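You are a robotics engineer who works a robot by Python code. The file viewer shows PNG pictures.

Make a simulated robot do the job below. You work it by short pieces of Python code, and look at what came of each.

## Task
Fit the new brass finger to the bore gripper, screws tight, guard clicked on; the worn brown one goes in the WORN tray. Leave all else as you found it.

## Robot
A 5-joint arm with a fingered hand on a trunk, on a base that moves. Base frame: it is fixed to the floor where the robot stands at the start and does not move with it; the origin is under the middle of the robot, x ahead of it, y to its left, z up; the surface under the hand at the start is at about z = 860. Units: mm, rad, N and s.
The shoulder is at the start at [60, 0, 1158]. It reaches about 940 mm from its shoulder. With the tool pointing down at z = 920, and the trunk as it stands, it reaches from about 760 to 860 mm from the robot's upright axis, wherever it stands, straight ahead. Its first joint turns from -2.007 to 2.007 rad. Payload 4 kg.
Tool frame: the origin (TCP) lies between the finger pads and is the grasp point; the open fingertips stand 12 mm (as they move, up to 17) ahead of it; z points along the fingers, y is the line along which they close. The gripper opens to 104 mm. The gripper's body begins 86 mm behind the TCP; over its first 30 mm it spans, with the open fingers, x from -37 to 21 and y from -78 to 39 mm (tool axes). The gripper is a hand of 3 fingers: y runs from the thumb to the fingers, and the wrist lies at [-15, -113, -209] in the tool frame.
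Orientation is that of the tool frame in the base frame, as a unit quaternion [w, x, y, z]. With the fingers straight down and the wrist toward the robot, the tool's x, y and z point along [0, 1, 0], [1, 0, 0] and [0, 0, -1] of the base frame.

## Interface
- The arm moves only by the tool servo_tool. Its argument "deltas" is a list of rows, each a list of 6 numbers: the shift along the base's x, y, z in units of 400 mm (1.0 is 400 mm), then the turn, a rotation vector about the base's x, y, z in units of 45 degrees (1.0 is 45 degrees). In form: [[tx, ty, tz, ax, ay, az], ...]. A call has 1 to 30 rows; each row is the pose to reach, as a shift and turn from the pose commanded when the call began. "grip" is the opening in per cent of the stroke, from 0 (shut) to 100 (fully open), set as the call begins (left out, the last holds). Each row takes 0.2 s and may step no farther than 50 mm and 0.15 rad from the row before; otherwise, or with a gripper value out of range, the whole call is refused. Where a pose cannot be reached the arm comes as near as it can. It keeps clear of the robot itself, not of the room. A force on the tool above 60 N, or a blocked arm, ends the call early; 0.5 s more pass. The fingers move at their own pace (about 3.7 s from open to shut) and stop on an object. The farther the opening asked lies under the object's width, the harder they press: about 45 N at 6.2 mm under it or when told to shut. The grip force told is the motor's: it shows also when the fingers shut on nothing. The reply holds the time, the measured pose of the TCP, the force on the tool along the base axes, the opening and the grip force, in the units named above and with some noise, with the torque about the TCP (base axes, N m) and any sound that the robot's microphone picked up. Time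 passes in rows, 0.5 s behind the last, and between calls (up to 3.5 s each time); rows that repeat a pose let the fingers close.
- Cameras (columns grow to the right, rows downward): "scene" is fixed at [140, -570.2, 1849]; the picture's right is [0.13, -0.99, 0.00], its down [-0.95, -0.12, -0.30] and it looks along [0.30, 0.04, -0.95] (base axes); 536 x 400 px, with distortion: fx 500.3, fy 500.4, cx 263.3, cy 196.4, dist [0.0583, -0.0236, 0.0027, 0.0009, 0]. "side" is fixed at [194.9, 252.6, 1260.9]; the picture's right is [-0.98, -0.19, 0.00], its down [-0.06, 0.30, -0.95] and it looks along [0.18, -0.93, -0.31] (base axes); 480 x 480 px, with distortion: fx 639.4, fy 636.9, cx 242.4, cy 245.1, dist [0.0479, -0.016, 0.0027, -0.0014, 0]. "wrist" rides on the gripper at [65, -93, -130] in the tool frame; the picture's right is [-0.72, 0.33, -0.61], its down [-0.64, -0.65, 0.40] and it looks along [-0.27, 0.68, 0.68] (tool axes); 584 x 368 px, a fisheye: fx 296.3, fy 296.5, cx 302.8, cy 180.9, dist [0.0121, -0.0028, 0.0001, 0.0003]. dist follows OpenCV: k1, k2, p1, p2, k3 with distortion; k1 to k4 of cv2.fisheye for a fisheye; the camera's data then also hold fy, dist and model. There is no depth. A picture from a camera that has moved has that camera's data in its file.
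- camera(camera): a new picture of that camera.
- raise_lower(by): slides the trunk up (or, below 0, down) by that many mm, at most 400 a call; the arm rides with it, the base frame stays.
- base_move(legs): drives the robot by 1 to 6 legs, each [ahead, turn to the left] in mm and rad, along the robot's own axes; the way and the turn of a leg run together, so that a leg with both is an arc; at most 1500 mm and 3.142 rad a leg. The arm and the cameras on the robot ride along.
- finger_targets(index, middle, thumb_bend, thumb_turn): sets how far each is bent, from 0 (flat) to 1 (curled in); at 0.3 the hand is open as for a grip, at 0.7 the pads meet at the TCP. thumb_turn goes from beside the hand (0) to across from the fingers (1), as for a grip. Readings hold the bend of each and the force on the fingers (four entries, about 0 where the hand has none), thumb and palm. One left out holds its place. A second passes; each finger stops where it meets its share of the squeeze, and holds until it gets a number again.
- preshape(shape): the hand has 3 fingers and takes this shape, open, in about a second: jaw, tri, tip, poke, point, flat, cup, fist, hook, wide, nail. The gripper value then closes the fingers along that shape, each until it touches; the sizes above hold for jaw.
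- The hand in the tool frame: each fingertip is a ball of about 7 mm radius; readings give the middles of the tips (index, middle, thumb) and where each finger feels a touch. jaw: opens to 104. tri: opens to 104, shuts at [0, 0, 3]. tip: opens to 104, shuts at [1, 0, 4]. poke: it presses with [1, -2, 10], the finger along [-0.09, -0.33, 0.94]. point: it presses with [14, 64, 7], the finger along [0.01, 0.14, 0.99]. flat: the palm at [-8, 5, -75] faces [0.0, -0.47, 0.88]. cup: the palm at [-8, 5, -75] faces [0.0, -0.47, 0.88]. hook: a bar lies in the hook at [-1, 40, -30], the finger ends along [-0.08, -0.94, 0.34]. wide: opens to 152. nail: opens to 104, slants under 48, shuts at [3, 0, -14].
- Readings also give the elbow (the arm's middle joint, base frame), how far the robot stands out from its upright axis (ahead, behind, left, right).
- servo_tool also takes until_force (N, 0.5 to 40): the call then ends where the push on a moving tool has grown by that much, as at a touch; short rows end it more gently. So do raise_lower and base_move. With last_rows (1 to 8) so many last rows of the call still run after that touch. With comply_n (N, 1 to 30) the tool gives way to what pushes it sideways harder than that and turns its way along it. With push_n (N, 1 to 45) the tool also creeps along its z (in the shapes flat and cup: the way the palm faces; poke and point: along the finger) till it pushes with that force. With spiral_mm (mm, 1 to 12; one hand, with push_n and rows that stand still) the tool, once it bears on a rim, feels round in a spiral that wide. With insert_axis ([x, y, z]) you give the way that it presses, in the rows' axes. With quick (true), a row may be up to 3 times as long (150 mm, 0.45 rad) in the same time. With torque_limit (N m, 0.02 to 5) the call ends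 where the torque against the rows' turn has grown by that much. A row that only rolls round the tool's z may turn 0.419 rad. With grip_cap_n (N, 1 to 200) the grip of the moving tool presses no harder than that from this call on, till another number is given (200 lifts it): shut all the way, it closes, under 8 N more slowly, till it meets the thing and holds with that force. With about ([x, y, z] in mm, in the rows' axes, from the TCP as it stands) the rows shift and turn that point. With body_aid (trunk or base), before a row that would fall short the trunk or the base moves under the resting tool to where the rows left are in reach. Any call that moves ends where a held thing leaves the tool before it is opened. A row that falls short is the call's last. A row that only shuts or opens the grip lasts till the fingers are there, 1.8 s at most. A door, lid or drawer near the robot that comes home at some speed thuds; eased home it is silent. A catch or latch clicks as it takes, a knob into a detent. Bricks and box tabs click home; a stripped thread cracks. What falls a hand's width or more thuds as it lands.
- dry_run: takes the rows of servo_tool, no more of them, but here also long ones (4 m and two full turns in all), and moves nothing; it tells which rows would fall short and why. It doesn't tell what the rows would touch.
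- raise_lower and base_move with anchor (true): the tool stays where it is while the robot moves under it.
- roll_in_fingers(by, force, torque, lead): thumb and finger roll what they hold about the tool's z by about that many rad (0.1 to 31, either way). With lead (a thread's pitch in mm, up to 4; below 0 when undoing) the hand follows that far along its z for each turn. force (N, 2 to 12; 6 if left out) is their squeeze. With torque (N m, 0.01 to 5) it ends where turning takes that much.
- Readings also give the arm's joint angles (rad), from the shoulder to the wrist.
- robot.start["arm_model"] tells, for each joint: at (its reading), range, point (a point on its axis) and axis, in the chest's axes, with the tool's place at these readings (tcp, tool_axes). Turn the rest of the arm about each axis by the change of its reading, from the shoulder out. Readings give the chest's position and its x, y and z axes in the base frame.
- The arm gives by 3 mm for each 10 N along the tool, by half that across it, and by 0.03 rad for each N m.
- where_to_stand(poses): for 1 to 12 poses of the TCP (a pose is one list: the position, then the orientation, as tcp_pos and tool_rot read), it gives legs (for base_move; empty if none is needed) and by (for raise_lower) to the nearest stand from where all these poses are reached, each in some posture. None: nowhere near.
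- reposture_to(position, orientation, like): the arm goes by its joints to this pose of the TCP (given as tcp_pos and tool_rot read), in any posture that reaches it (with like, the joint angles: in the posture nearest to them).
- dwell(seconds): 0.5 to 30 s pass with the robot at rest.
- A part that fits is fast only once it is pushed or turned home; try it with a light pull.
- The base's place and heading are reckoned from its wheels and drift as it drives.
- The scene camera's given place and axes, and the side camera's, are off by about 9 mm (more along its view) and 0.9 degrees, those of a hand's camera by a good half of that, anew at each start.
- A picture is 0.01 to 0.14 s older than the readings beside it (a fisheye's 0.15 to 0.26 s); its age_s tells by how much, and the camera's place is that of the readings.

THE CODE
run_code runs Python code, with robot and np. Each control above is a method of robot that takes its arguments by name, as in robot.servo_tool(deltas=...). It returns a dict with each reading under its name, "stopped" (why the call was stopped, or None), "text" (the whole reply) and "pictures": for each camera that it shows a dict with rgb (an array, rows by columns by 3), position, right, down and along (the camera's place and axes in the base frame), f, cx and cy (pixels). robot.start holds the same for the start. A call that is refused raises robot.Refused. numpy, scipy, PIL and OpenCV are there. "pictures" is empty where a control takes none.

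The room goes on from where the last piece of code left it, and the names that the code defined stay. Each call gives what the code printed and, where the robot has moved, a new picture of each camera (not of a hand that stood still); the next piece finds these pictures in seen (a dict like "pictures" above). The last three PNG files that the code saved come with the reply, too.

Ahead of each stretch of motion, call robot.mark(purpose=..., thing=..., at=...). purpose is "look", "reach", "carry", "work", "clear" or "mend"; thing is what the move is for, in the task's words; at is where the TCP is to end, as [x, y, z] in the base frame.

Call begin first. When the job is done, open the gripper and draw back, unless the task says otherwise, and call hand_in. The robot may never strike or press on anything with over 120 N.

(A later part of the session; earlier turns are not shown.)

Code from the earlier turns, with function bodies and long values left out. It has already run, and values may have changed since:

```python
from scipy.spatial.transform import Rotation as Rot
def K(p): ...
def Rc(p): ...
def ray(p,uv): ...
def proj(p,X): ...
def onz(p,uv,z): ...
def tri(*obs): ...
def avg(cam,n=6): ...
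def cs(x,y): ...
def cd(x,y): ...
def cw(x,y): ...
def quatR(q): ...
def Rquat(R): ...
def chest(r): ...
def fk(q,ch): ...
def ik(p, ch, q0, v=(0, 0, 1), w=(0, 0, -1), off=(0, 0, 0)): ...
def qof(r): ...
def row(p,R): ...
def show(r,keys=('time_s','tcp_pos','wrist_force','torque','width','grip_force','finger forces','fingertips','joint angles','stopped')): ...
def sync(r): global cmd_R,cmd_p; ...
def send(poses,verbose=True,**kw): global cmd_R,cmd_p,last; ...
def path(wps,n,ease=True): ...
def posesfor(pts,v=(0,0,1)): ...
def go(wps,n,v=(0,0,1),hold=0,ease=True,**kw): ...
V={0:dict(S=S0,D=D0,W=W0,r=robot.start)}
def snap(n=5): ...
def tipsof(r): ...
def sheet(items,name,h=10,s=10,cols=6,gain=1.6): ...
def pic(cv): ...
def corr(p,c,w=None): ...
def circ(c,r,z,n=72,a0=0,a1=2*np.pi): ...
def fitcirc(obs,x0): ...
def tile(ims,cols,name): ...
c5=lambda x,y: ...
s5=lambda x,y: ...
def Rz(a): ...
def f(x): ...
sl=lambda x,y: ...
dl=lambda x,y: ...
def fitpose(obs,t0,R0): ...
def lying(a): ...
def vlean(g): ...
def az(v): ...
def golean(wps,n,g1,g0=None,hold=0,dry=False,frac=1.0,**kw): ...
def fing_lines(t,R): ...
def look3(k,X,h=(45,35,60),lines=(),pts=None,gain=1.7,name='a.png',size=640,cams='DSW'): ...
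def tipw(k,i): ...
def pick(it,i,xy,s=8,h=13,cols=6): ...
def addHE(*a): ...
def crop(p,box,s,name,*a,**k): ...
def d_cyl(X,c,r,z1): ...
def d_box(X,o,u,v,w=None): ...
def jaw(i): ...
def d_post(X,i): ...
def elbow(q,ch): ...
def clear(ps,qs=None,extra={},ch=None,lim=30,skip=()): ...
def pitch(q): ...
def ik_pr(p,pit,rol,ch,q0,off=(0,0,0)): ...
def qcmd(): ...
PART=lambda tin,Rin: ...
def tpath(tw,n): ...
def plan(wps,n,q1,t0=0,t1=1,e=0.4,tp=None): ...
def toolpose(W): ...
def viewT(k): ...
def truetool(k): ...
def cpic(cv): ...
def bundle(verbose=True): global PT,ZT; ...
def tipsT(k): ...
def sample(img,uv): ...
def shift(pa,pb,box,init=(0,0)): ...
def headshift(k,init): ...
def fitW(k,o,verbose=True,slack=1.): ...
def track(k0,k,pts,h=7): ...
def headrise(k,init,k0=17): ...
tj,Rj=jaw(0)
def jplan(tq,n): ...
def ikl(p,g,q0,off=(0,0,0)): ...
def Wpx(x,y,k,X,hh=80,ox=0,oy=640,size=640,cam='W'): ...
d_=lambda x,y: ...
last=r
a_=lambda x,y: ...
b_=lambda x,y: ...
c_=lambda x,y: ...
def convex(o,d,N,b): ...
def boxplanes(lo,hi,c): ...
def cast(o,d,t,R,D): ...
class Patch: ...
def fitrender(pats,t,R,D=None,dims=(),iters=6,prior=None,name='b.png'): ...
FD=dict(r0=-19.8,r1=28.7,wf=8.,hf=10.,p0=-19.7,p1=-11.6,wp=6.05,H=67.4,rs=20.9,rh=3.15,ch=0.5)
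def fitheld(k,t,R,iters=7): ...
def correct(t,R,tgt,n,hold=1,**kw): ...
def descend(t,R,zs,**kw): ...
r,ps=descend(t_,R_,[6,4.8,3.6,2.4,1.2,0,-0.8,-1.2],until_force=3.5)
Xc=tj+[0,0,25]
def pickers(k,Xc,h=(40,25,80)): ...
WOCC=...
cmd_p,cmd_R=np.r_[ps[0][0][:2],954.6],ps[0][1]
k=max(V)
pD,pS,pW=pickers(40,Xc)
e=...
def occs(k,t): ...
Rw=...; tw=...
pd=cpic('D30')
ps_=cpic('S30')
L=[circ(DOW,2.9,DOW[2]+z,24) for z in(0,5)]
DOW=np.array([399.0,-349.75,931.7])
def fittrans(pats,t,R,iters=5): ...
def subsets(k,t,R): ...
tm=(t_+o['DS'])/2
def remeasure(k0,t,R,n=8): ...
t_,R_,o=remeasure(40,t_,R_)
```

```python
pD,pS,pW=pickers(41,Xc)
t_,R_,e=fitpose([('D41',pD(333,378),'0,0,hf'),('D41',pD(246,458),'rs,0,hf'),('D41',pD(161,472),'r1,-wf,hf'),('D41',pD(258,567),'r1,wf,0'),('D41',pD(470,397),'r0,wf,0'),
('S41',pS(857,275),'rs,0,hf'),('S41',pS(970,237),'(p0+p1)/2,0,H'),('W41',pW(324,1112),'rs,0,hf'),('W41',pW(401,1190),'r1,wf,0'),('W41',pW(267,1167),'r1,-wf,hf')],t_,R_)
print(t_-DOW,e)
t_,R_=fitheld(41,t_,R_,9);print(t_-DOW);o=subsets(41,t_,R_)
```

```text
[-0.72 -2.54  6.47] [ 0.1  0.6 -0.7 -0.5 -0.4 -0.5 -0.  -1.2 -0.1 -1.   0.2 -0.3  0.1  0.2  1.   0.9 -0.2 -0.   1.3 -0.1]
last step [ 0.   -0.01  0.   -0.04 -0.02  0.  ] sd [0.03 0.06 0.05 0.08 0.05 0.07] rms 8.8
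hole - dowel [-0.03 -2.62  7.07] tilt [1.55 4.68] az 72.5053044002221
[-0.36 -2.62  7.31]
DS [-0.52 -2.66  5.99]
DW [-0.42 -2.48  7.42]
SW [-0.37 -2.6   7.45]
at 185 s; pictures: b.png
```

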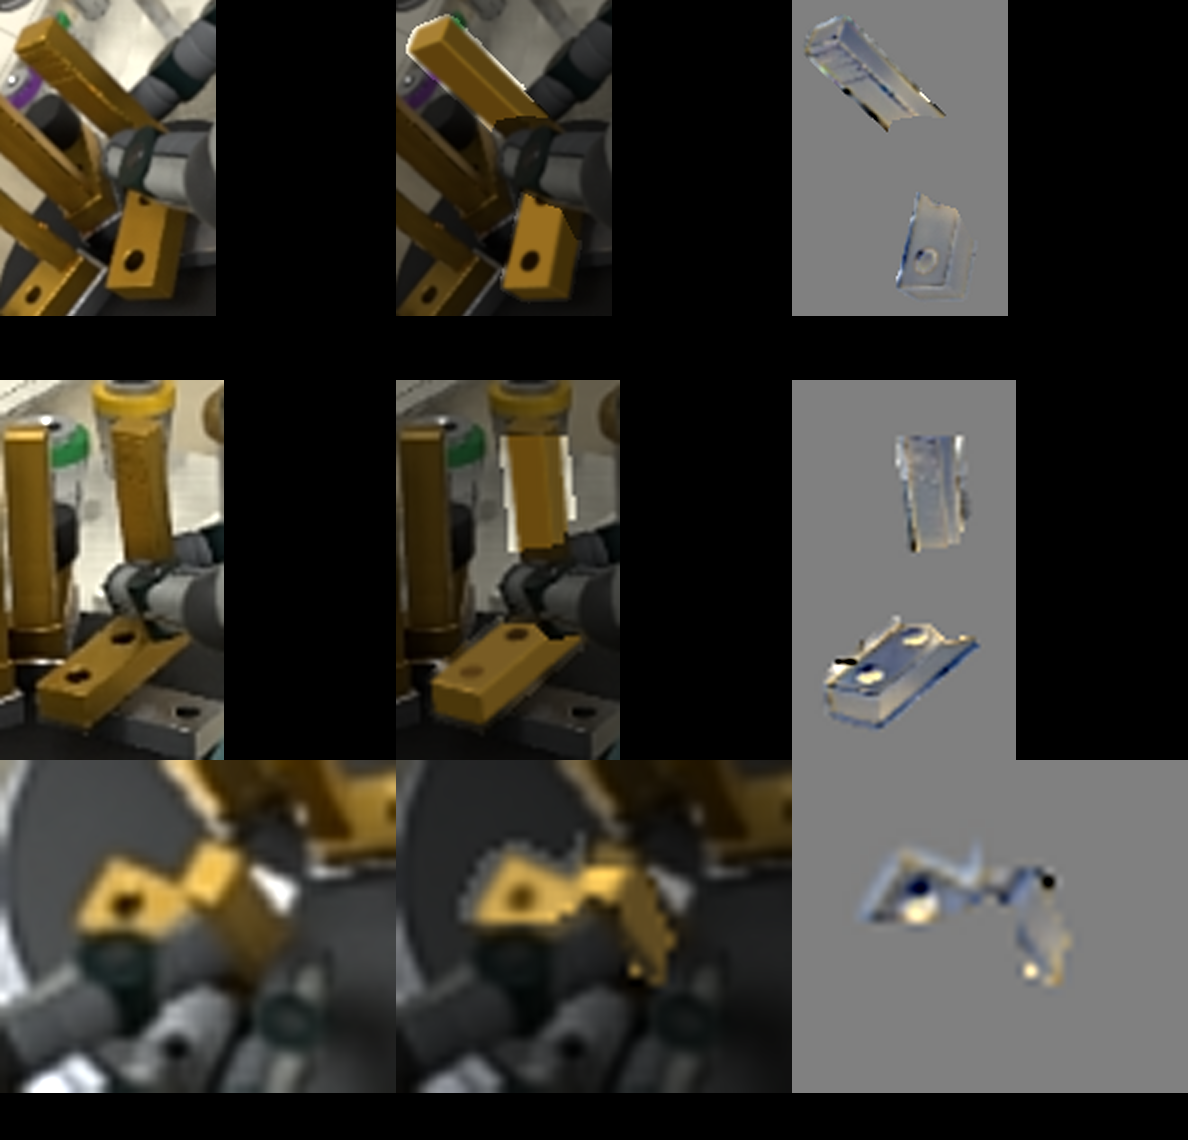

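```python
tm=DOW+[-0.45,-2.7,6.5]
dR=Rot.from_rotvec(np.radians(1.0)*R_[:,1]).as_matrix();pv=tm+R_@[-16,0,21.5];tm=pv+dR@(tm-pv)
r=correct(tm,dR@R_,DOW+[0,0,8.6],2,hold=6)
t_,R_,o=remeasure(41,tm,dR@R_)
```

```text
[ 1.09  1.19  2.43 -1.76  1.49]
time_s: 186.5 | tcp_pos: [390.8, -364.3, 963.1] | wrist_force: [-0.6, 0.3, -1.3] | torque: [0.0, 0.01, 0.01] | width: 4.7 | grip_force: 10.1 | finger forces: [9.3, 0.0, 0.1, 0.1, 9.4, 0.0] | fingertips: [[1.5, 8.4, 4.4], [-8.9, -1.9, -59.9], [-1.2, -10.7, 2.3]] | joint angles: [1.091, 1.196, 0.0, 2.426, 0.0, -1.766, 1.492] | stopped: None
   >> mean force: [0.09, -0.05, -1.27]
   >> touch: [[0.0, 4.1, 4.0], -, [0.3, -4.7, 2.2]]
   >> joints allow a turn about the tool's z of: [0.349, 0.0]
view 42
DW 42 [-0.17 -0.44  1.    3.26  3.12  2.41] res [-0.1 -0.2 -0.1  0.1  0.2  0.2  0.3 -0.  -0.4 -0. ]
moved [-0.8   1.86  1.12]
last step [ 0.01 -0.03 -0.02  0.01  0.01 -0.  ] sd [0.03 0.05 0.05 0.07 0.05 0.07] rms 7.4
hole - dowel [0.23 0.85 8.98] tilt [ 0.43 -0.99] az 72.03539916740243
all [-0.09  0.85  9.23]
DS [0.08 0.7  8.88]
DW [-0.13  0.93  9.34]
SW [-0.21  1.03  9.61]
at 187 s; pictures: scene, wrist, side, b.png, a.png
```

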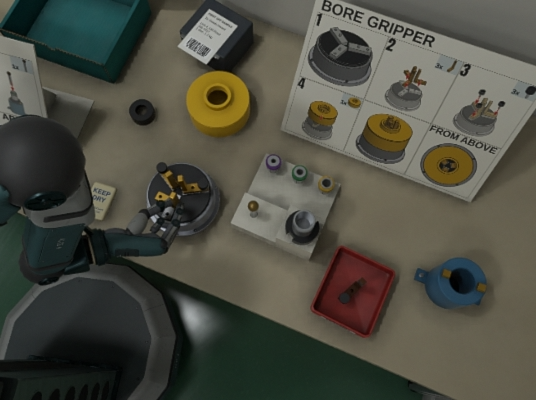

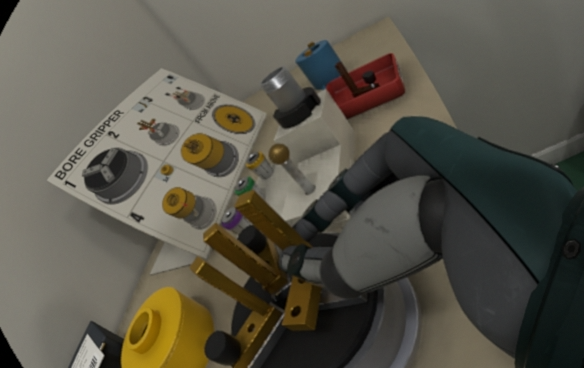

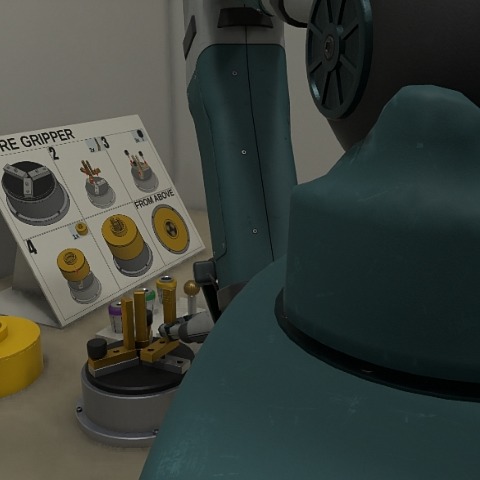

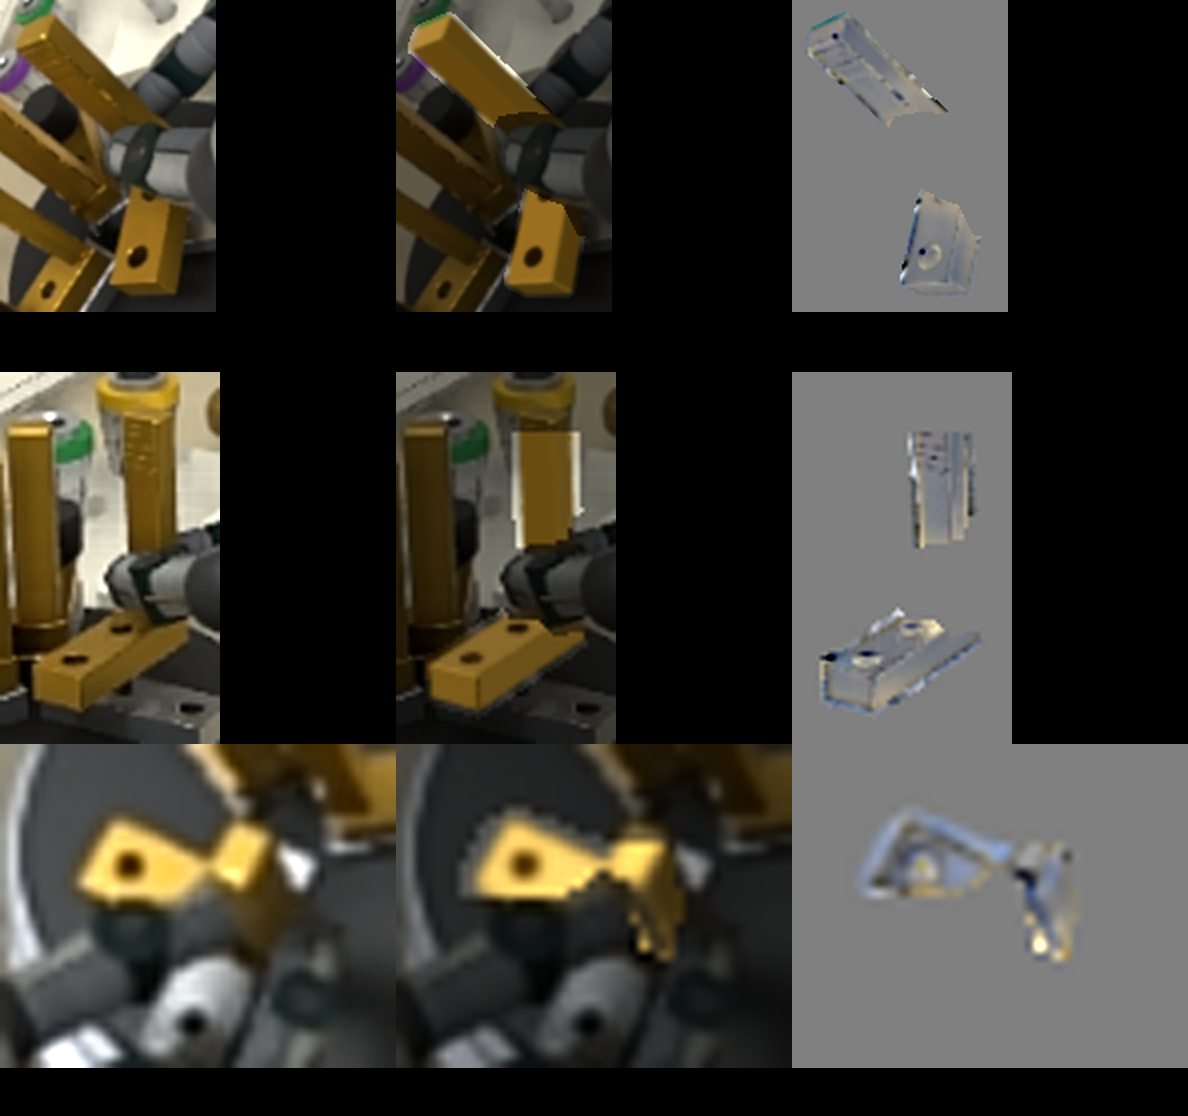

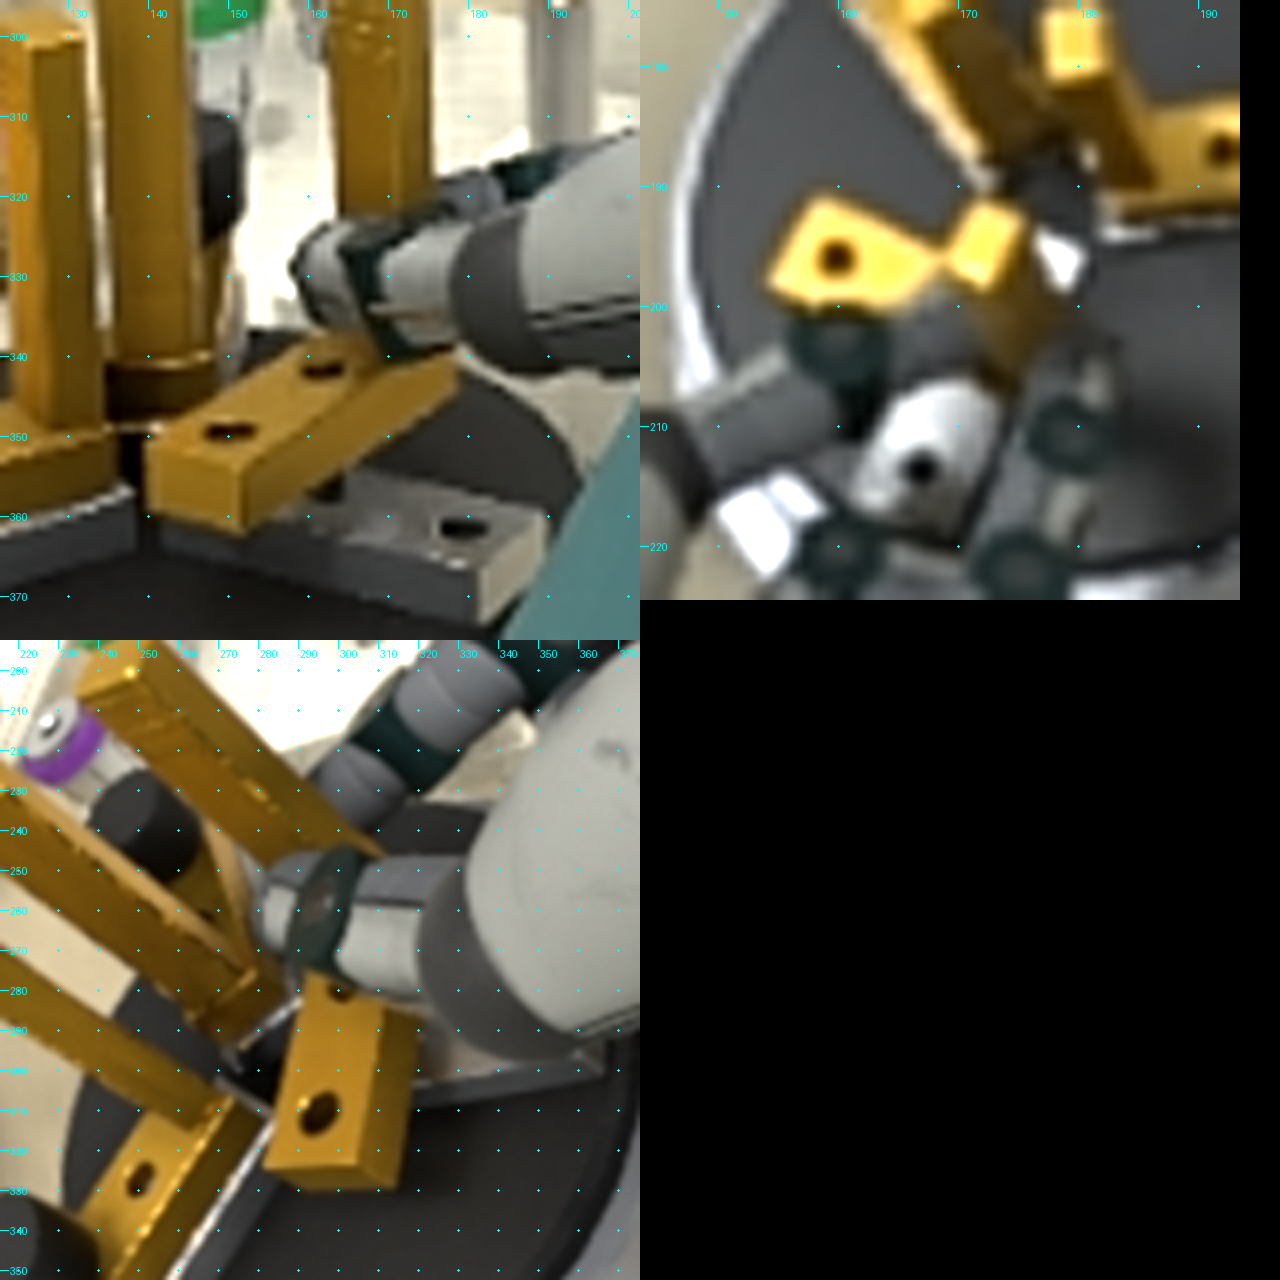

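```python
def nudge(ds,hold=2,**kw):
    v_=cmd_R.T@[0,0,-1.];q=qcmd();ch=chest(last);ps=[]
    for d in ds:
        q,e=ik(cmd_p+d,ch,q,v_);assert e<.1;ps.append(fk(q,ch))
    return send(ps+[ps[-1]]*hold,**kw)
robot.mark(purpose='work',thing='new brass finger',at=[389.5,-363.5,954])
r=nudge([(-.25,-1.1,-1.2),(-.25,-1.1,-2.5),(-.25,-1.1,-3.6)],hold=2)
t_,R_,o=remeasure(42,t_,R_)
```

```text
time_s: 187.7 | tcp_pos: [389.4, -365.1, 959.6] | wrist_force: [-0.4, 0.4, -1.1] | torque: [0.0, 0.01, -0.01] | width: 5.3 | grip_force: 9.5 | finger forces: [8.8, 0.1, 0.0, 0.0, 8.7, 0.0] | fingertips: [[1.5, 8.4, 4.4], [-8.9, -1.9, -59.9], [-0.3, -11.0, 2.2]] | joint angles: [1.094, 1.208, 0.0, 2.414, 0.0, -1.766, 1.492] | stopped: None
   >> mean force: [0.01, -0.15, -0.88]
   >> touch: [[0.3, 3.8, 3.6], -, [-0.5, -4.6, 3.0]]
   >> joints allow a turn about the tool's z of: [0.349, 0.0]
view 43
DW 43 [-0.24 -0.61  1.03  3.83  5.08  3.23] res [ 0.  -0.2 -0.2  0.   0.1  0.   0.4  0.1 -0.3  0. ]
moved [ 0.08 -1.53 -3.91]
last step [-0.    0.01  0.01 -0.04 -0.03  0.01] sd [0.03 0.05 0.05 0.07 0.05 0.07] rms 7.2
hole - dowel [ 0.42 -0.84  5.52] tilt [ 0.02 -0.45] az 70.418096857349
all [ 0.09 -0.84  5.76]
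DS [-0.01 -0.89  5.33]
DW [-0.   -0.64  5.93]
SW [ 0.01 -0.66  6.04]
at 188 s; pictures: scene, wrist, side, b.png, a.png
```

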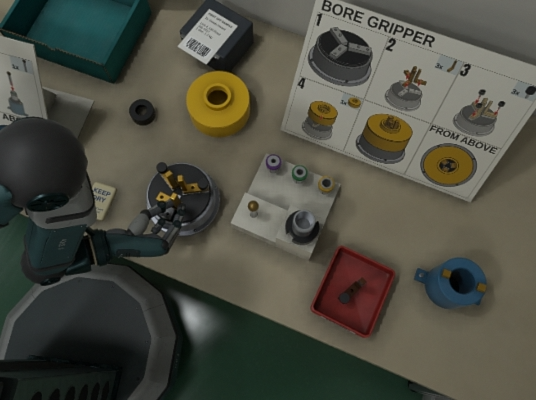

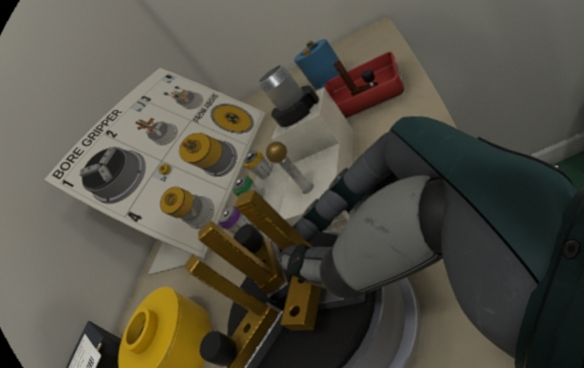

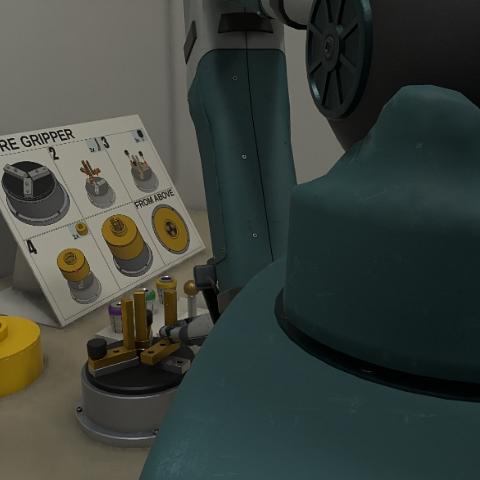

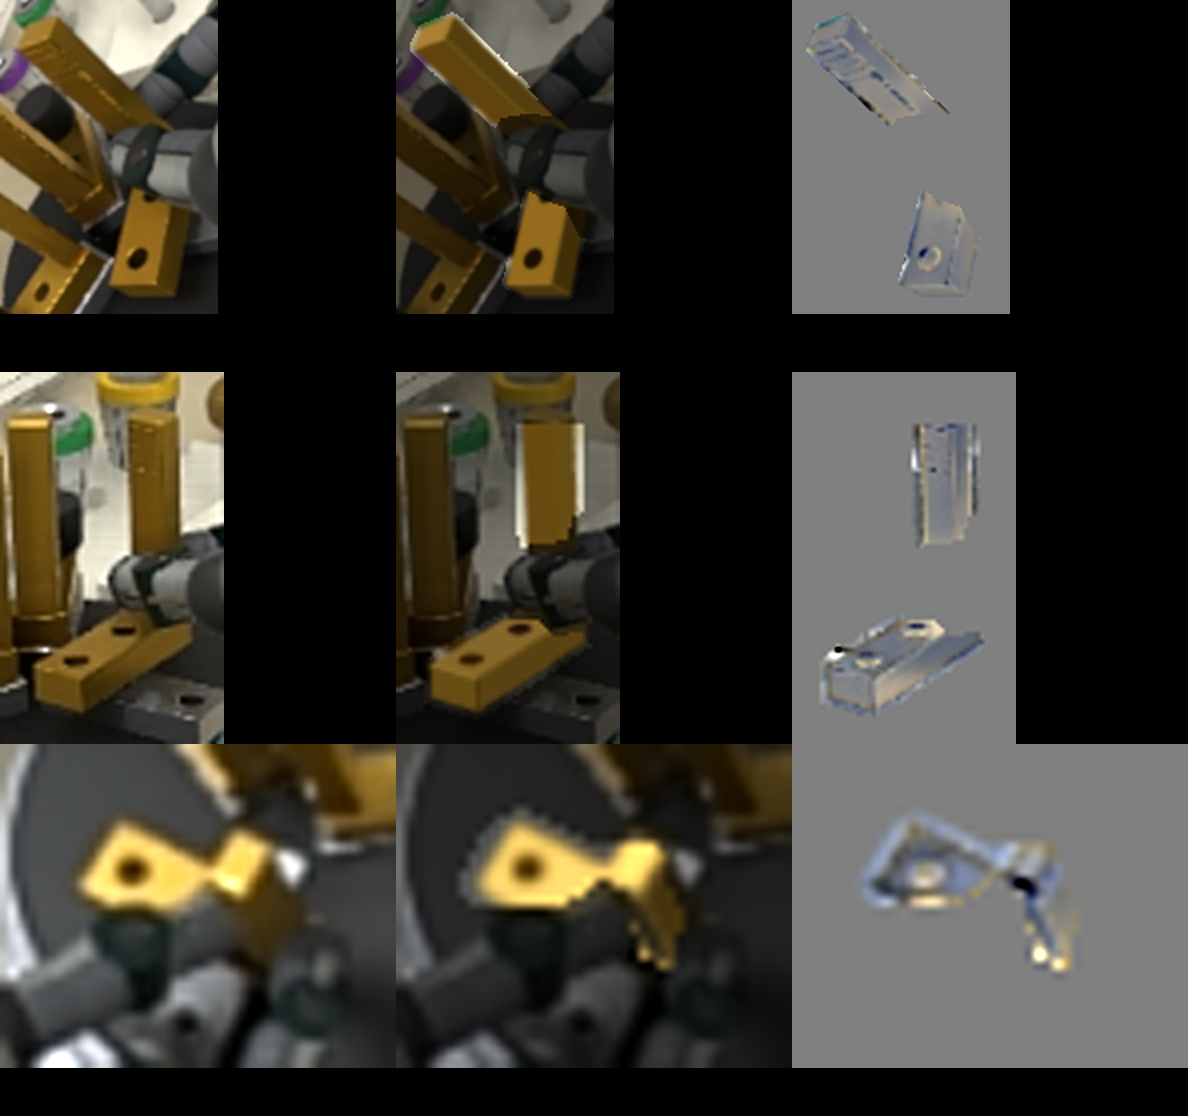

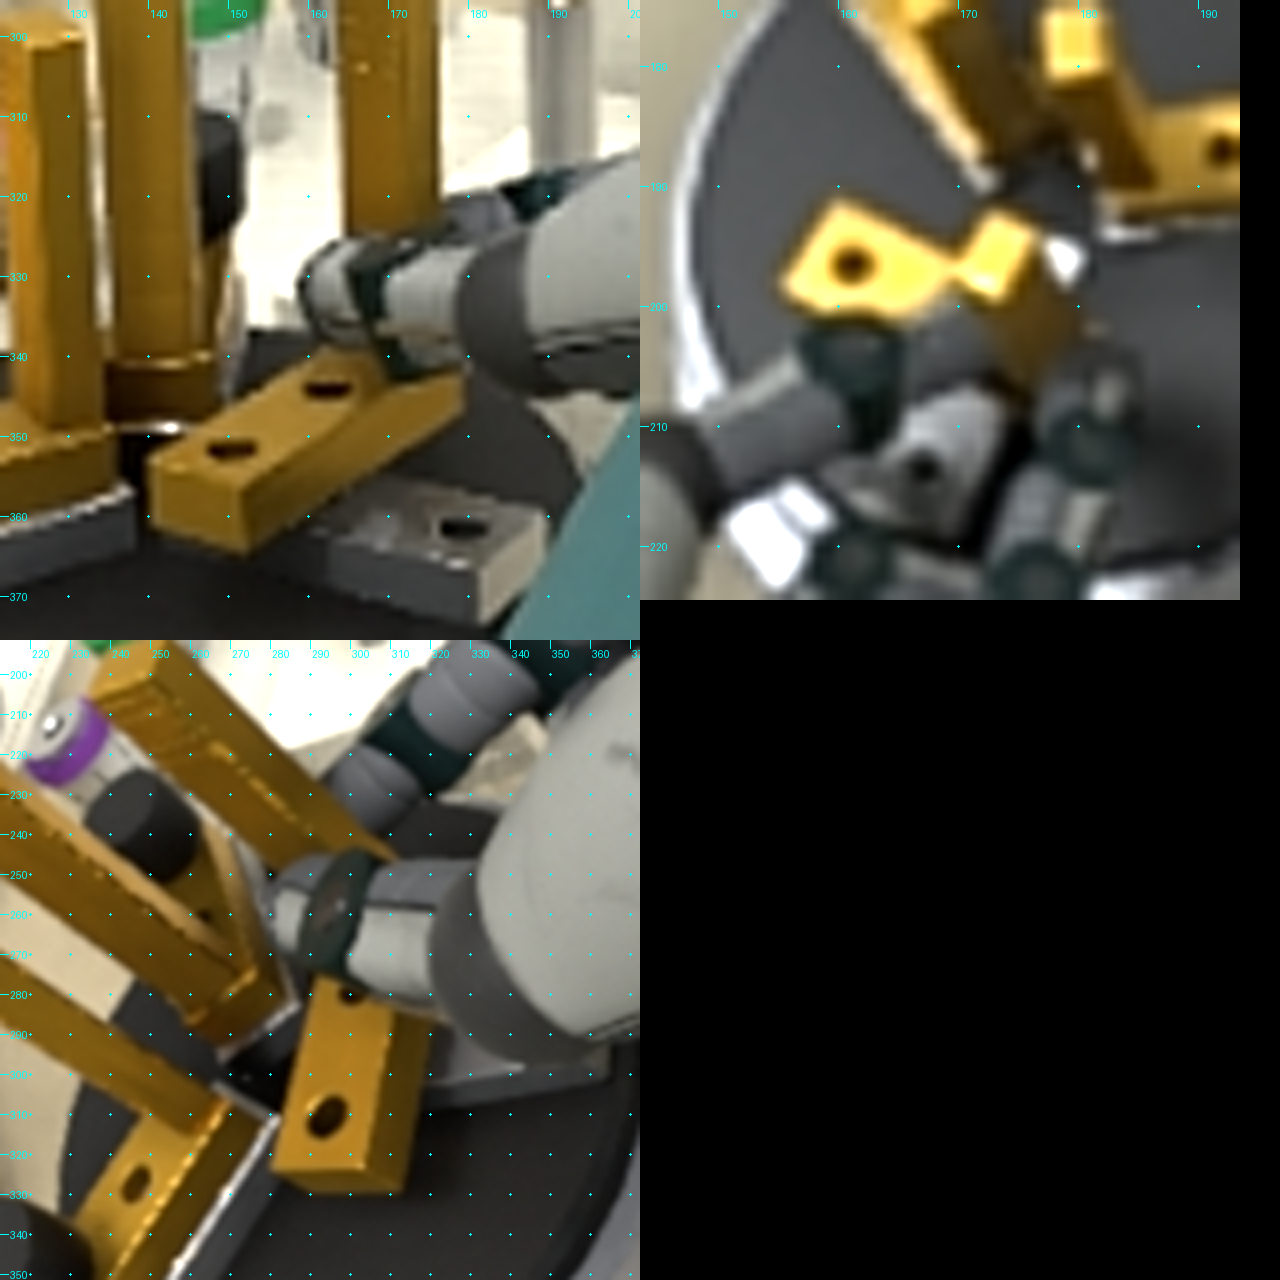

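```python
r=nudge([(.1,.6,-.3),(.1,.6,-1.0),(.1,.6,-1.8),(.1,.6,-2.6)],hold=2)
t_,R_,o=remeasure(43,t_,R_)
```

```text
time_s: 189.0 | tcp_pos: [389.3, -363.9, 955.7] | wrist_force: [-0.6, -0.5, -0.3] | torque: [-0.03, -0.01, -0.02] | width: 4.3 | grip_force: 9.9 | finger forces: [8.6, 0.0, 0.1, 0.1, 8.6, 0.1] | fingertips: [[1.5, 8.4, 4.4], [-8.9, -1.9, -59.9], [-0.3, -11.0, 2.2]] | joint angles: [1.093, 1.218, 0.0, 2.409, 0.0, -1.77, 1.492] | stopped: None
   >> mean force: [-0.19, 0.22, -1.06]
   >> touch: [[1.8, 3.4, 3.5], -, [1.5, -4.9, 1.5]]
   >> joints allow a turn about the tool's z of: [0.349, 0.0]
view 44
DW 44 [-0.61 -0.79  0.54  1.88  4.58  2.79] res [ 0.  -0.3 -0.2  0.1  0.1  0.1  0.6  0.1 -0.4 -0. ]
moved [ 0.    0.64 -2.61]
last step [ 0.05 -0.05 -0.03  0.03 -0.05  0.11] sd [0.04 0.05 0.05 0.08 0.05 0.07] rms 8.8
hole - dowel [0.73 0.29 3.74] tilt [-0.58 -1.26] az 70.85162041760987
all [0.4  0.29 3.98]
DS [0.31 0.18 3.34]
DW [0.55 0.   3.74]
SW [0.45 0.22 4.16]
at 189 s; pictures: scene, wrist, side, b.png, a.png
```

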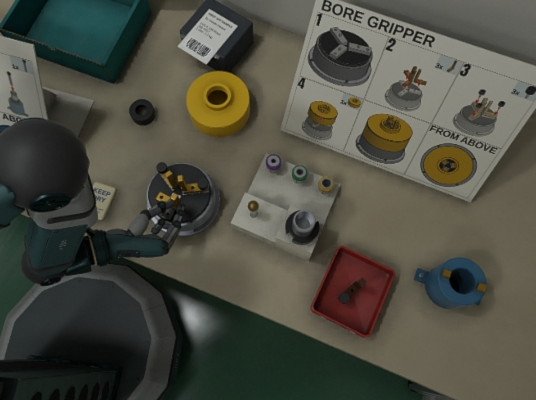

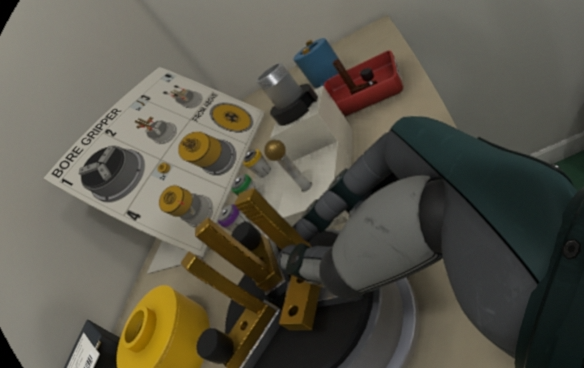

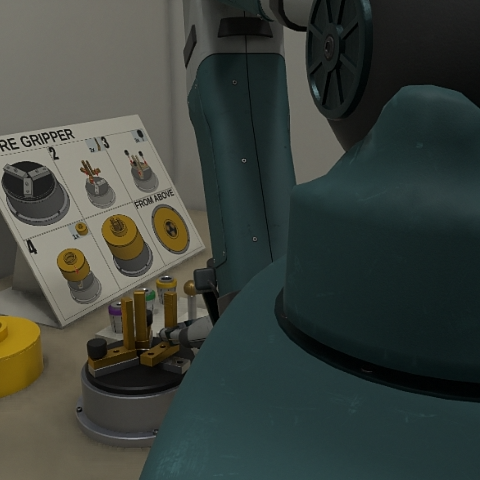

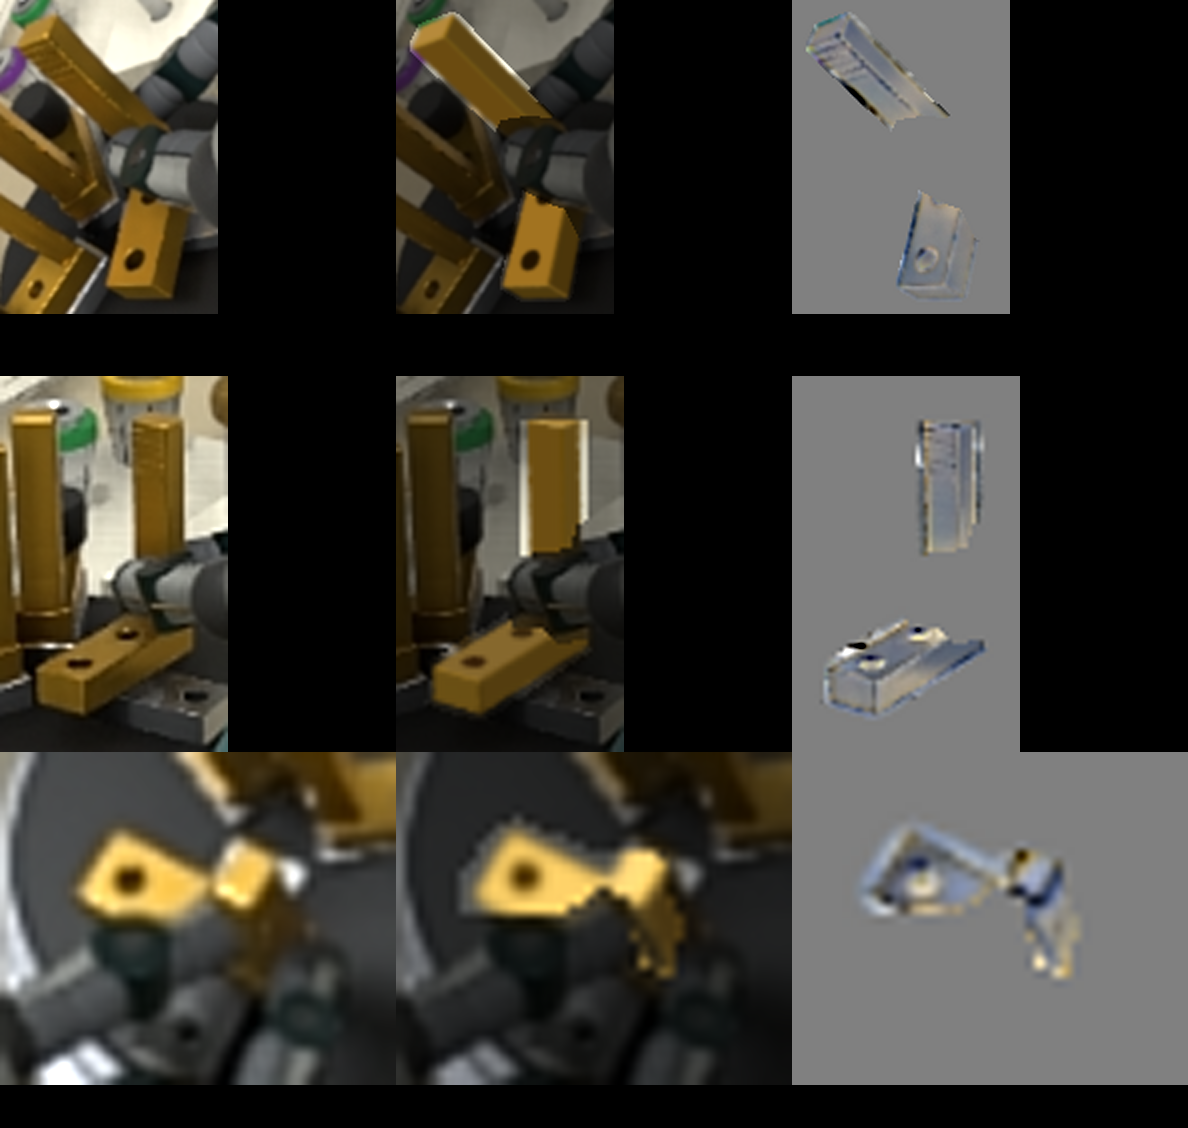

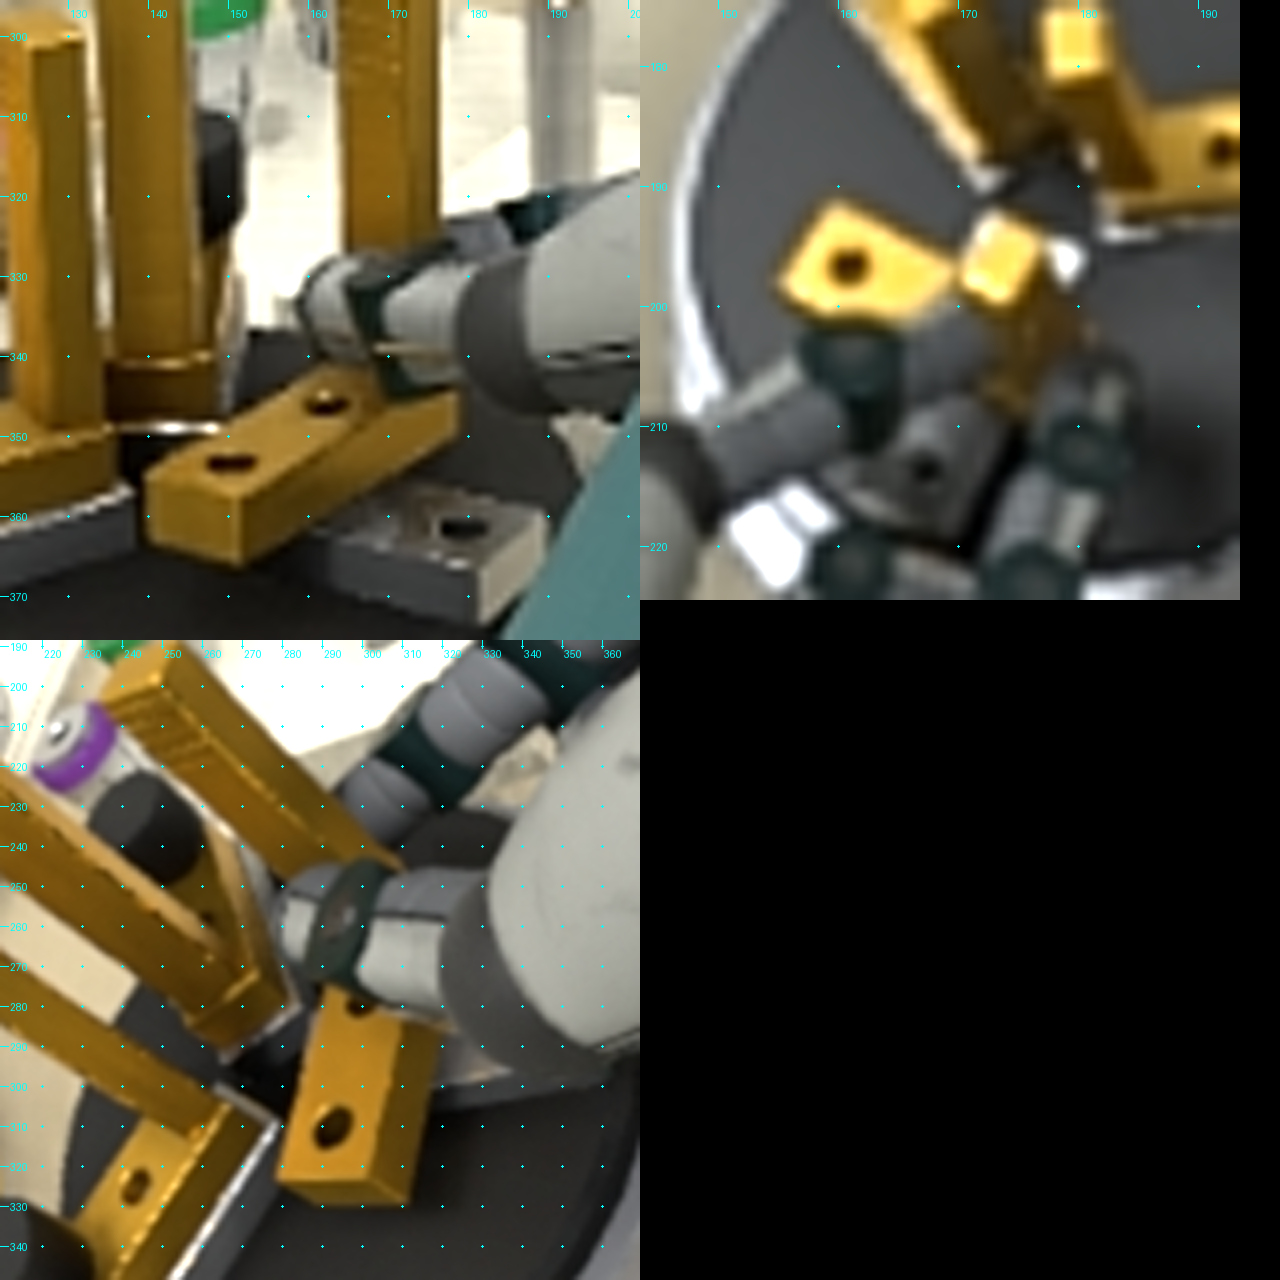

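```python
r=nudge([(-.1,-.1,-.9),(-.1,-.1,-1.8),(-.1,-.1,-2.7),(-.1,-.1,-3.6)],hold=2)
t_,R_,o=remeasure(44,t_,R_)
```

```text
time_s: 190.3 | tcp_pos: [389.7, -364.8, 954.6] | wrist_force: [-0.1, -0.9, -0.4] | torque: [-0.01, 0.04, -0.01] | width: 4.3 | grip_force: 10.4 | finger forces: [8.9, 0.0, 0.0, 0.0, 8.4, 0.1] | fingertips: [[1.5, 8.4, 4.4], [-8.9, -1.9, -59.9], [-0.3, -11.0, 2.2]] | joint angles: [1.093, 1.229, 0.0, 2.4, 0.0, -1.773, 1.492] | stopped: None
   >> mean force: [-0.91, -0.81, -0.14]
   >> touch: [[0.7, 3.7, 3.9], -, [1.1, -4.8, 2.7]]
   >> joints allow a turn about the tool's z of: [0.349, 0.0]
view 45
DW 45 [ 0.06 -0.6   1.59  0.86  4.21  3.84] res [-0.1 -0.3 -0.1  0.1  0.1  0.1  0.7 -0.  -0.4  0. ]
moved [-0.05  0.15 -3.86]
last step [-0.01 -0.    0.01 -0.02  0.02 -0.04] sd [0.03 0.05 0.05 0.07 0.05 0.07] rms 7.4
hole - dowel [0.57 0.49 0.43] tilt [-0.62 -1.32] az 70.21696001043377
all [0.24 0.49 0.68]
DS [0.19 0.4  0.44]
DW [0.26 0.47 0.67]
SW [0.32 0.37 0.61]
at 190 s; pictures: scene, wrist, side, b.png, a.png
```

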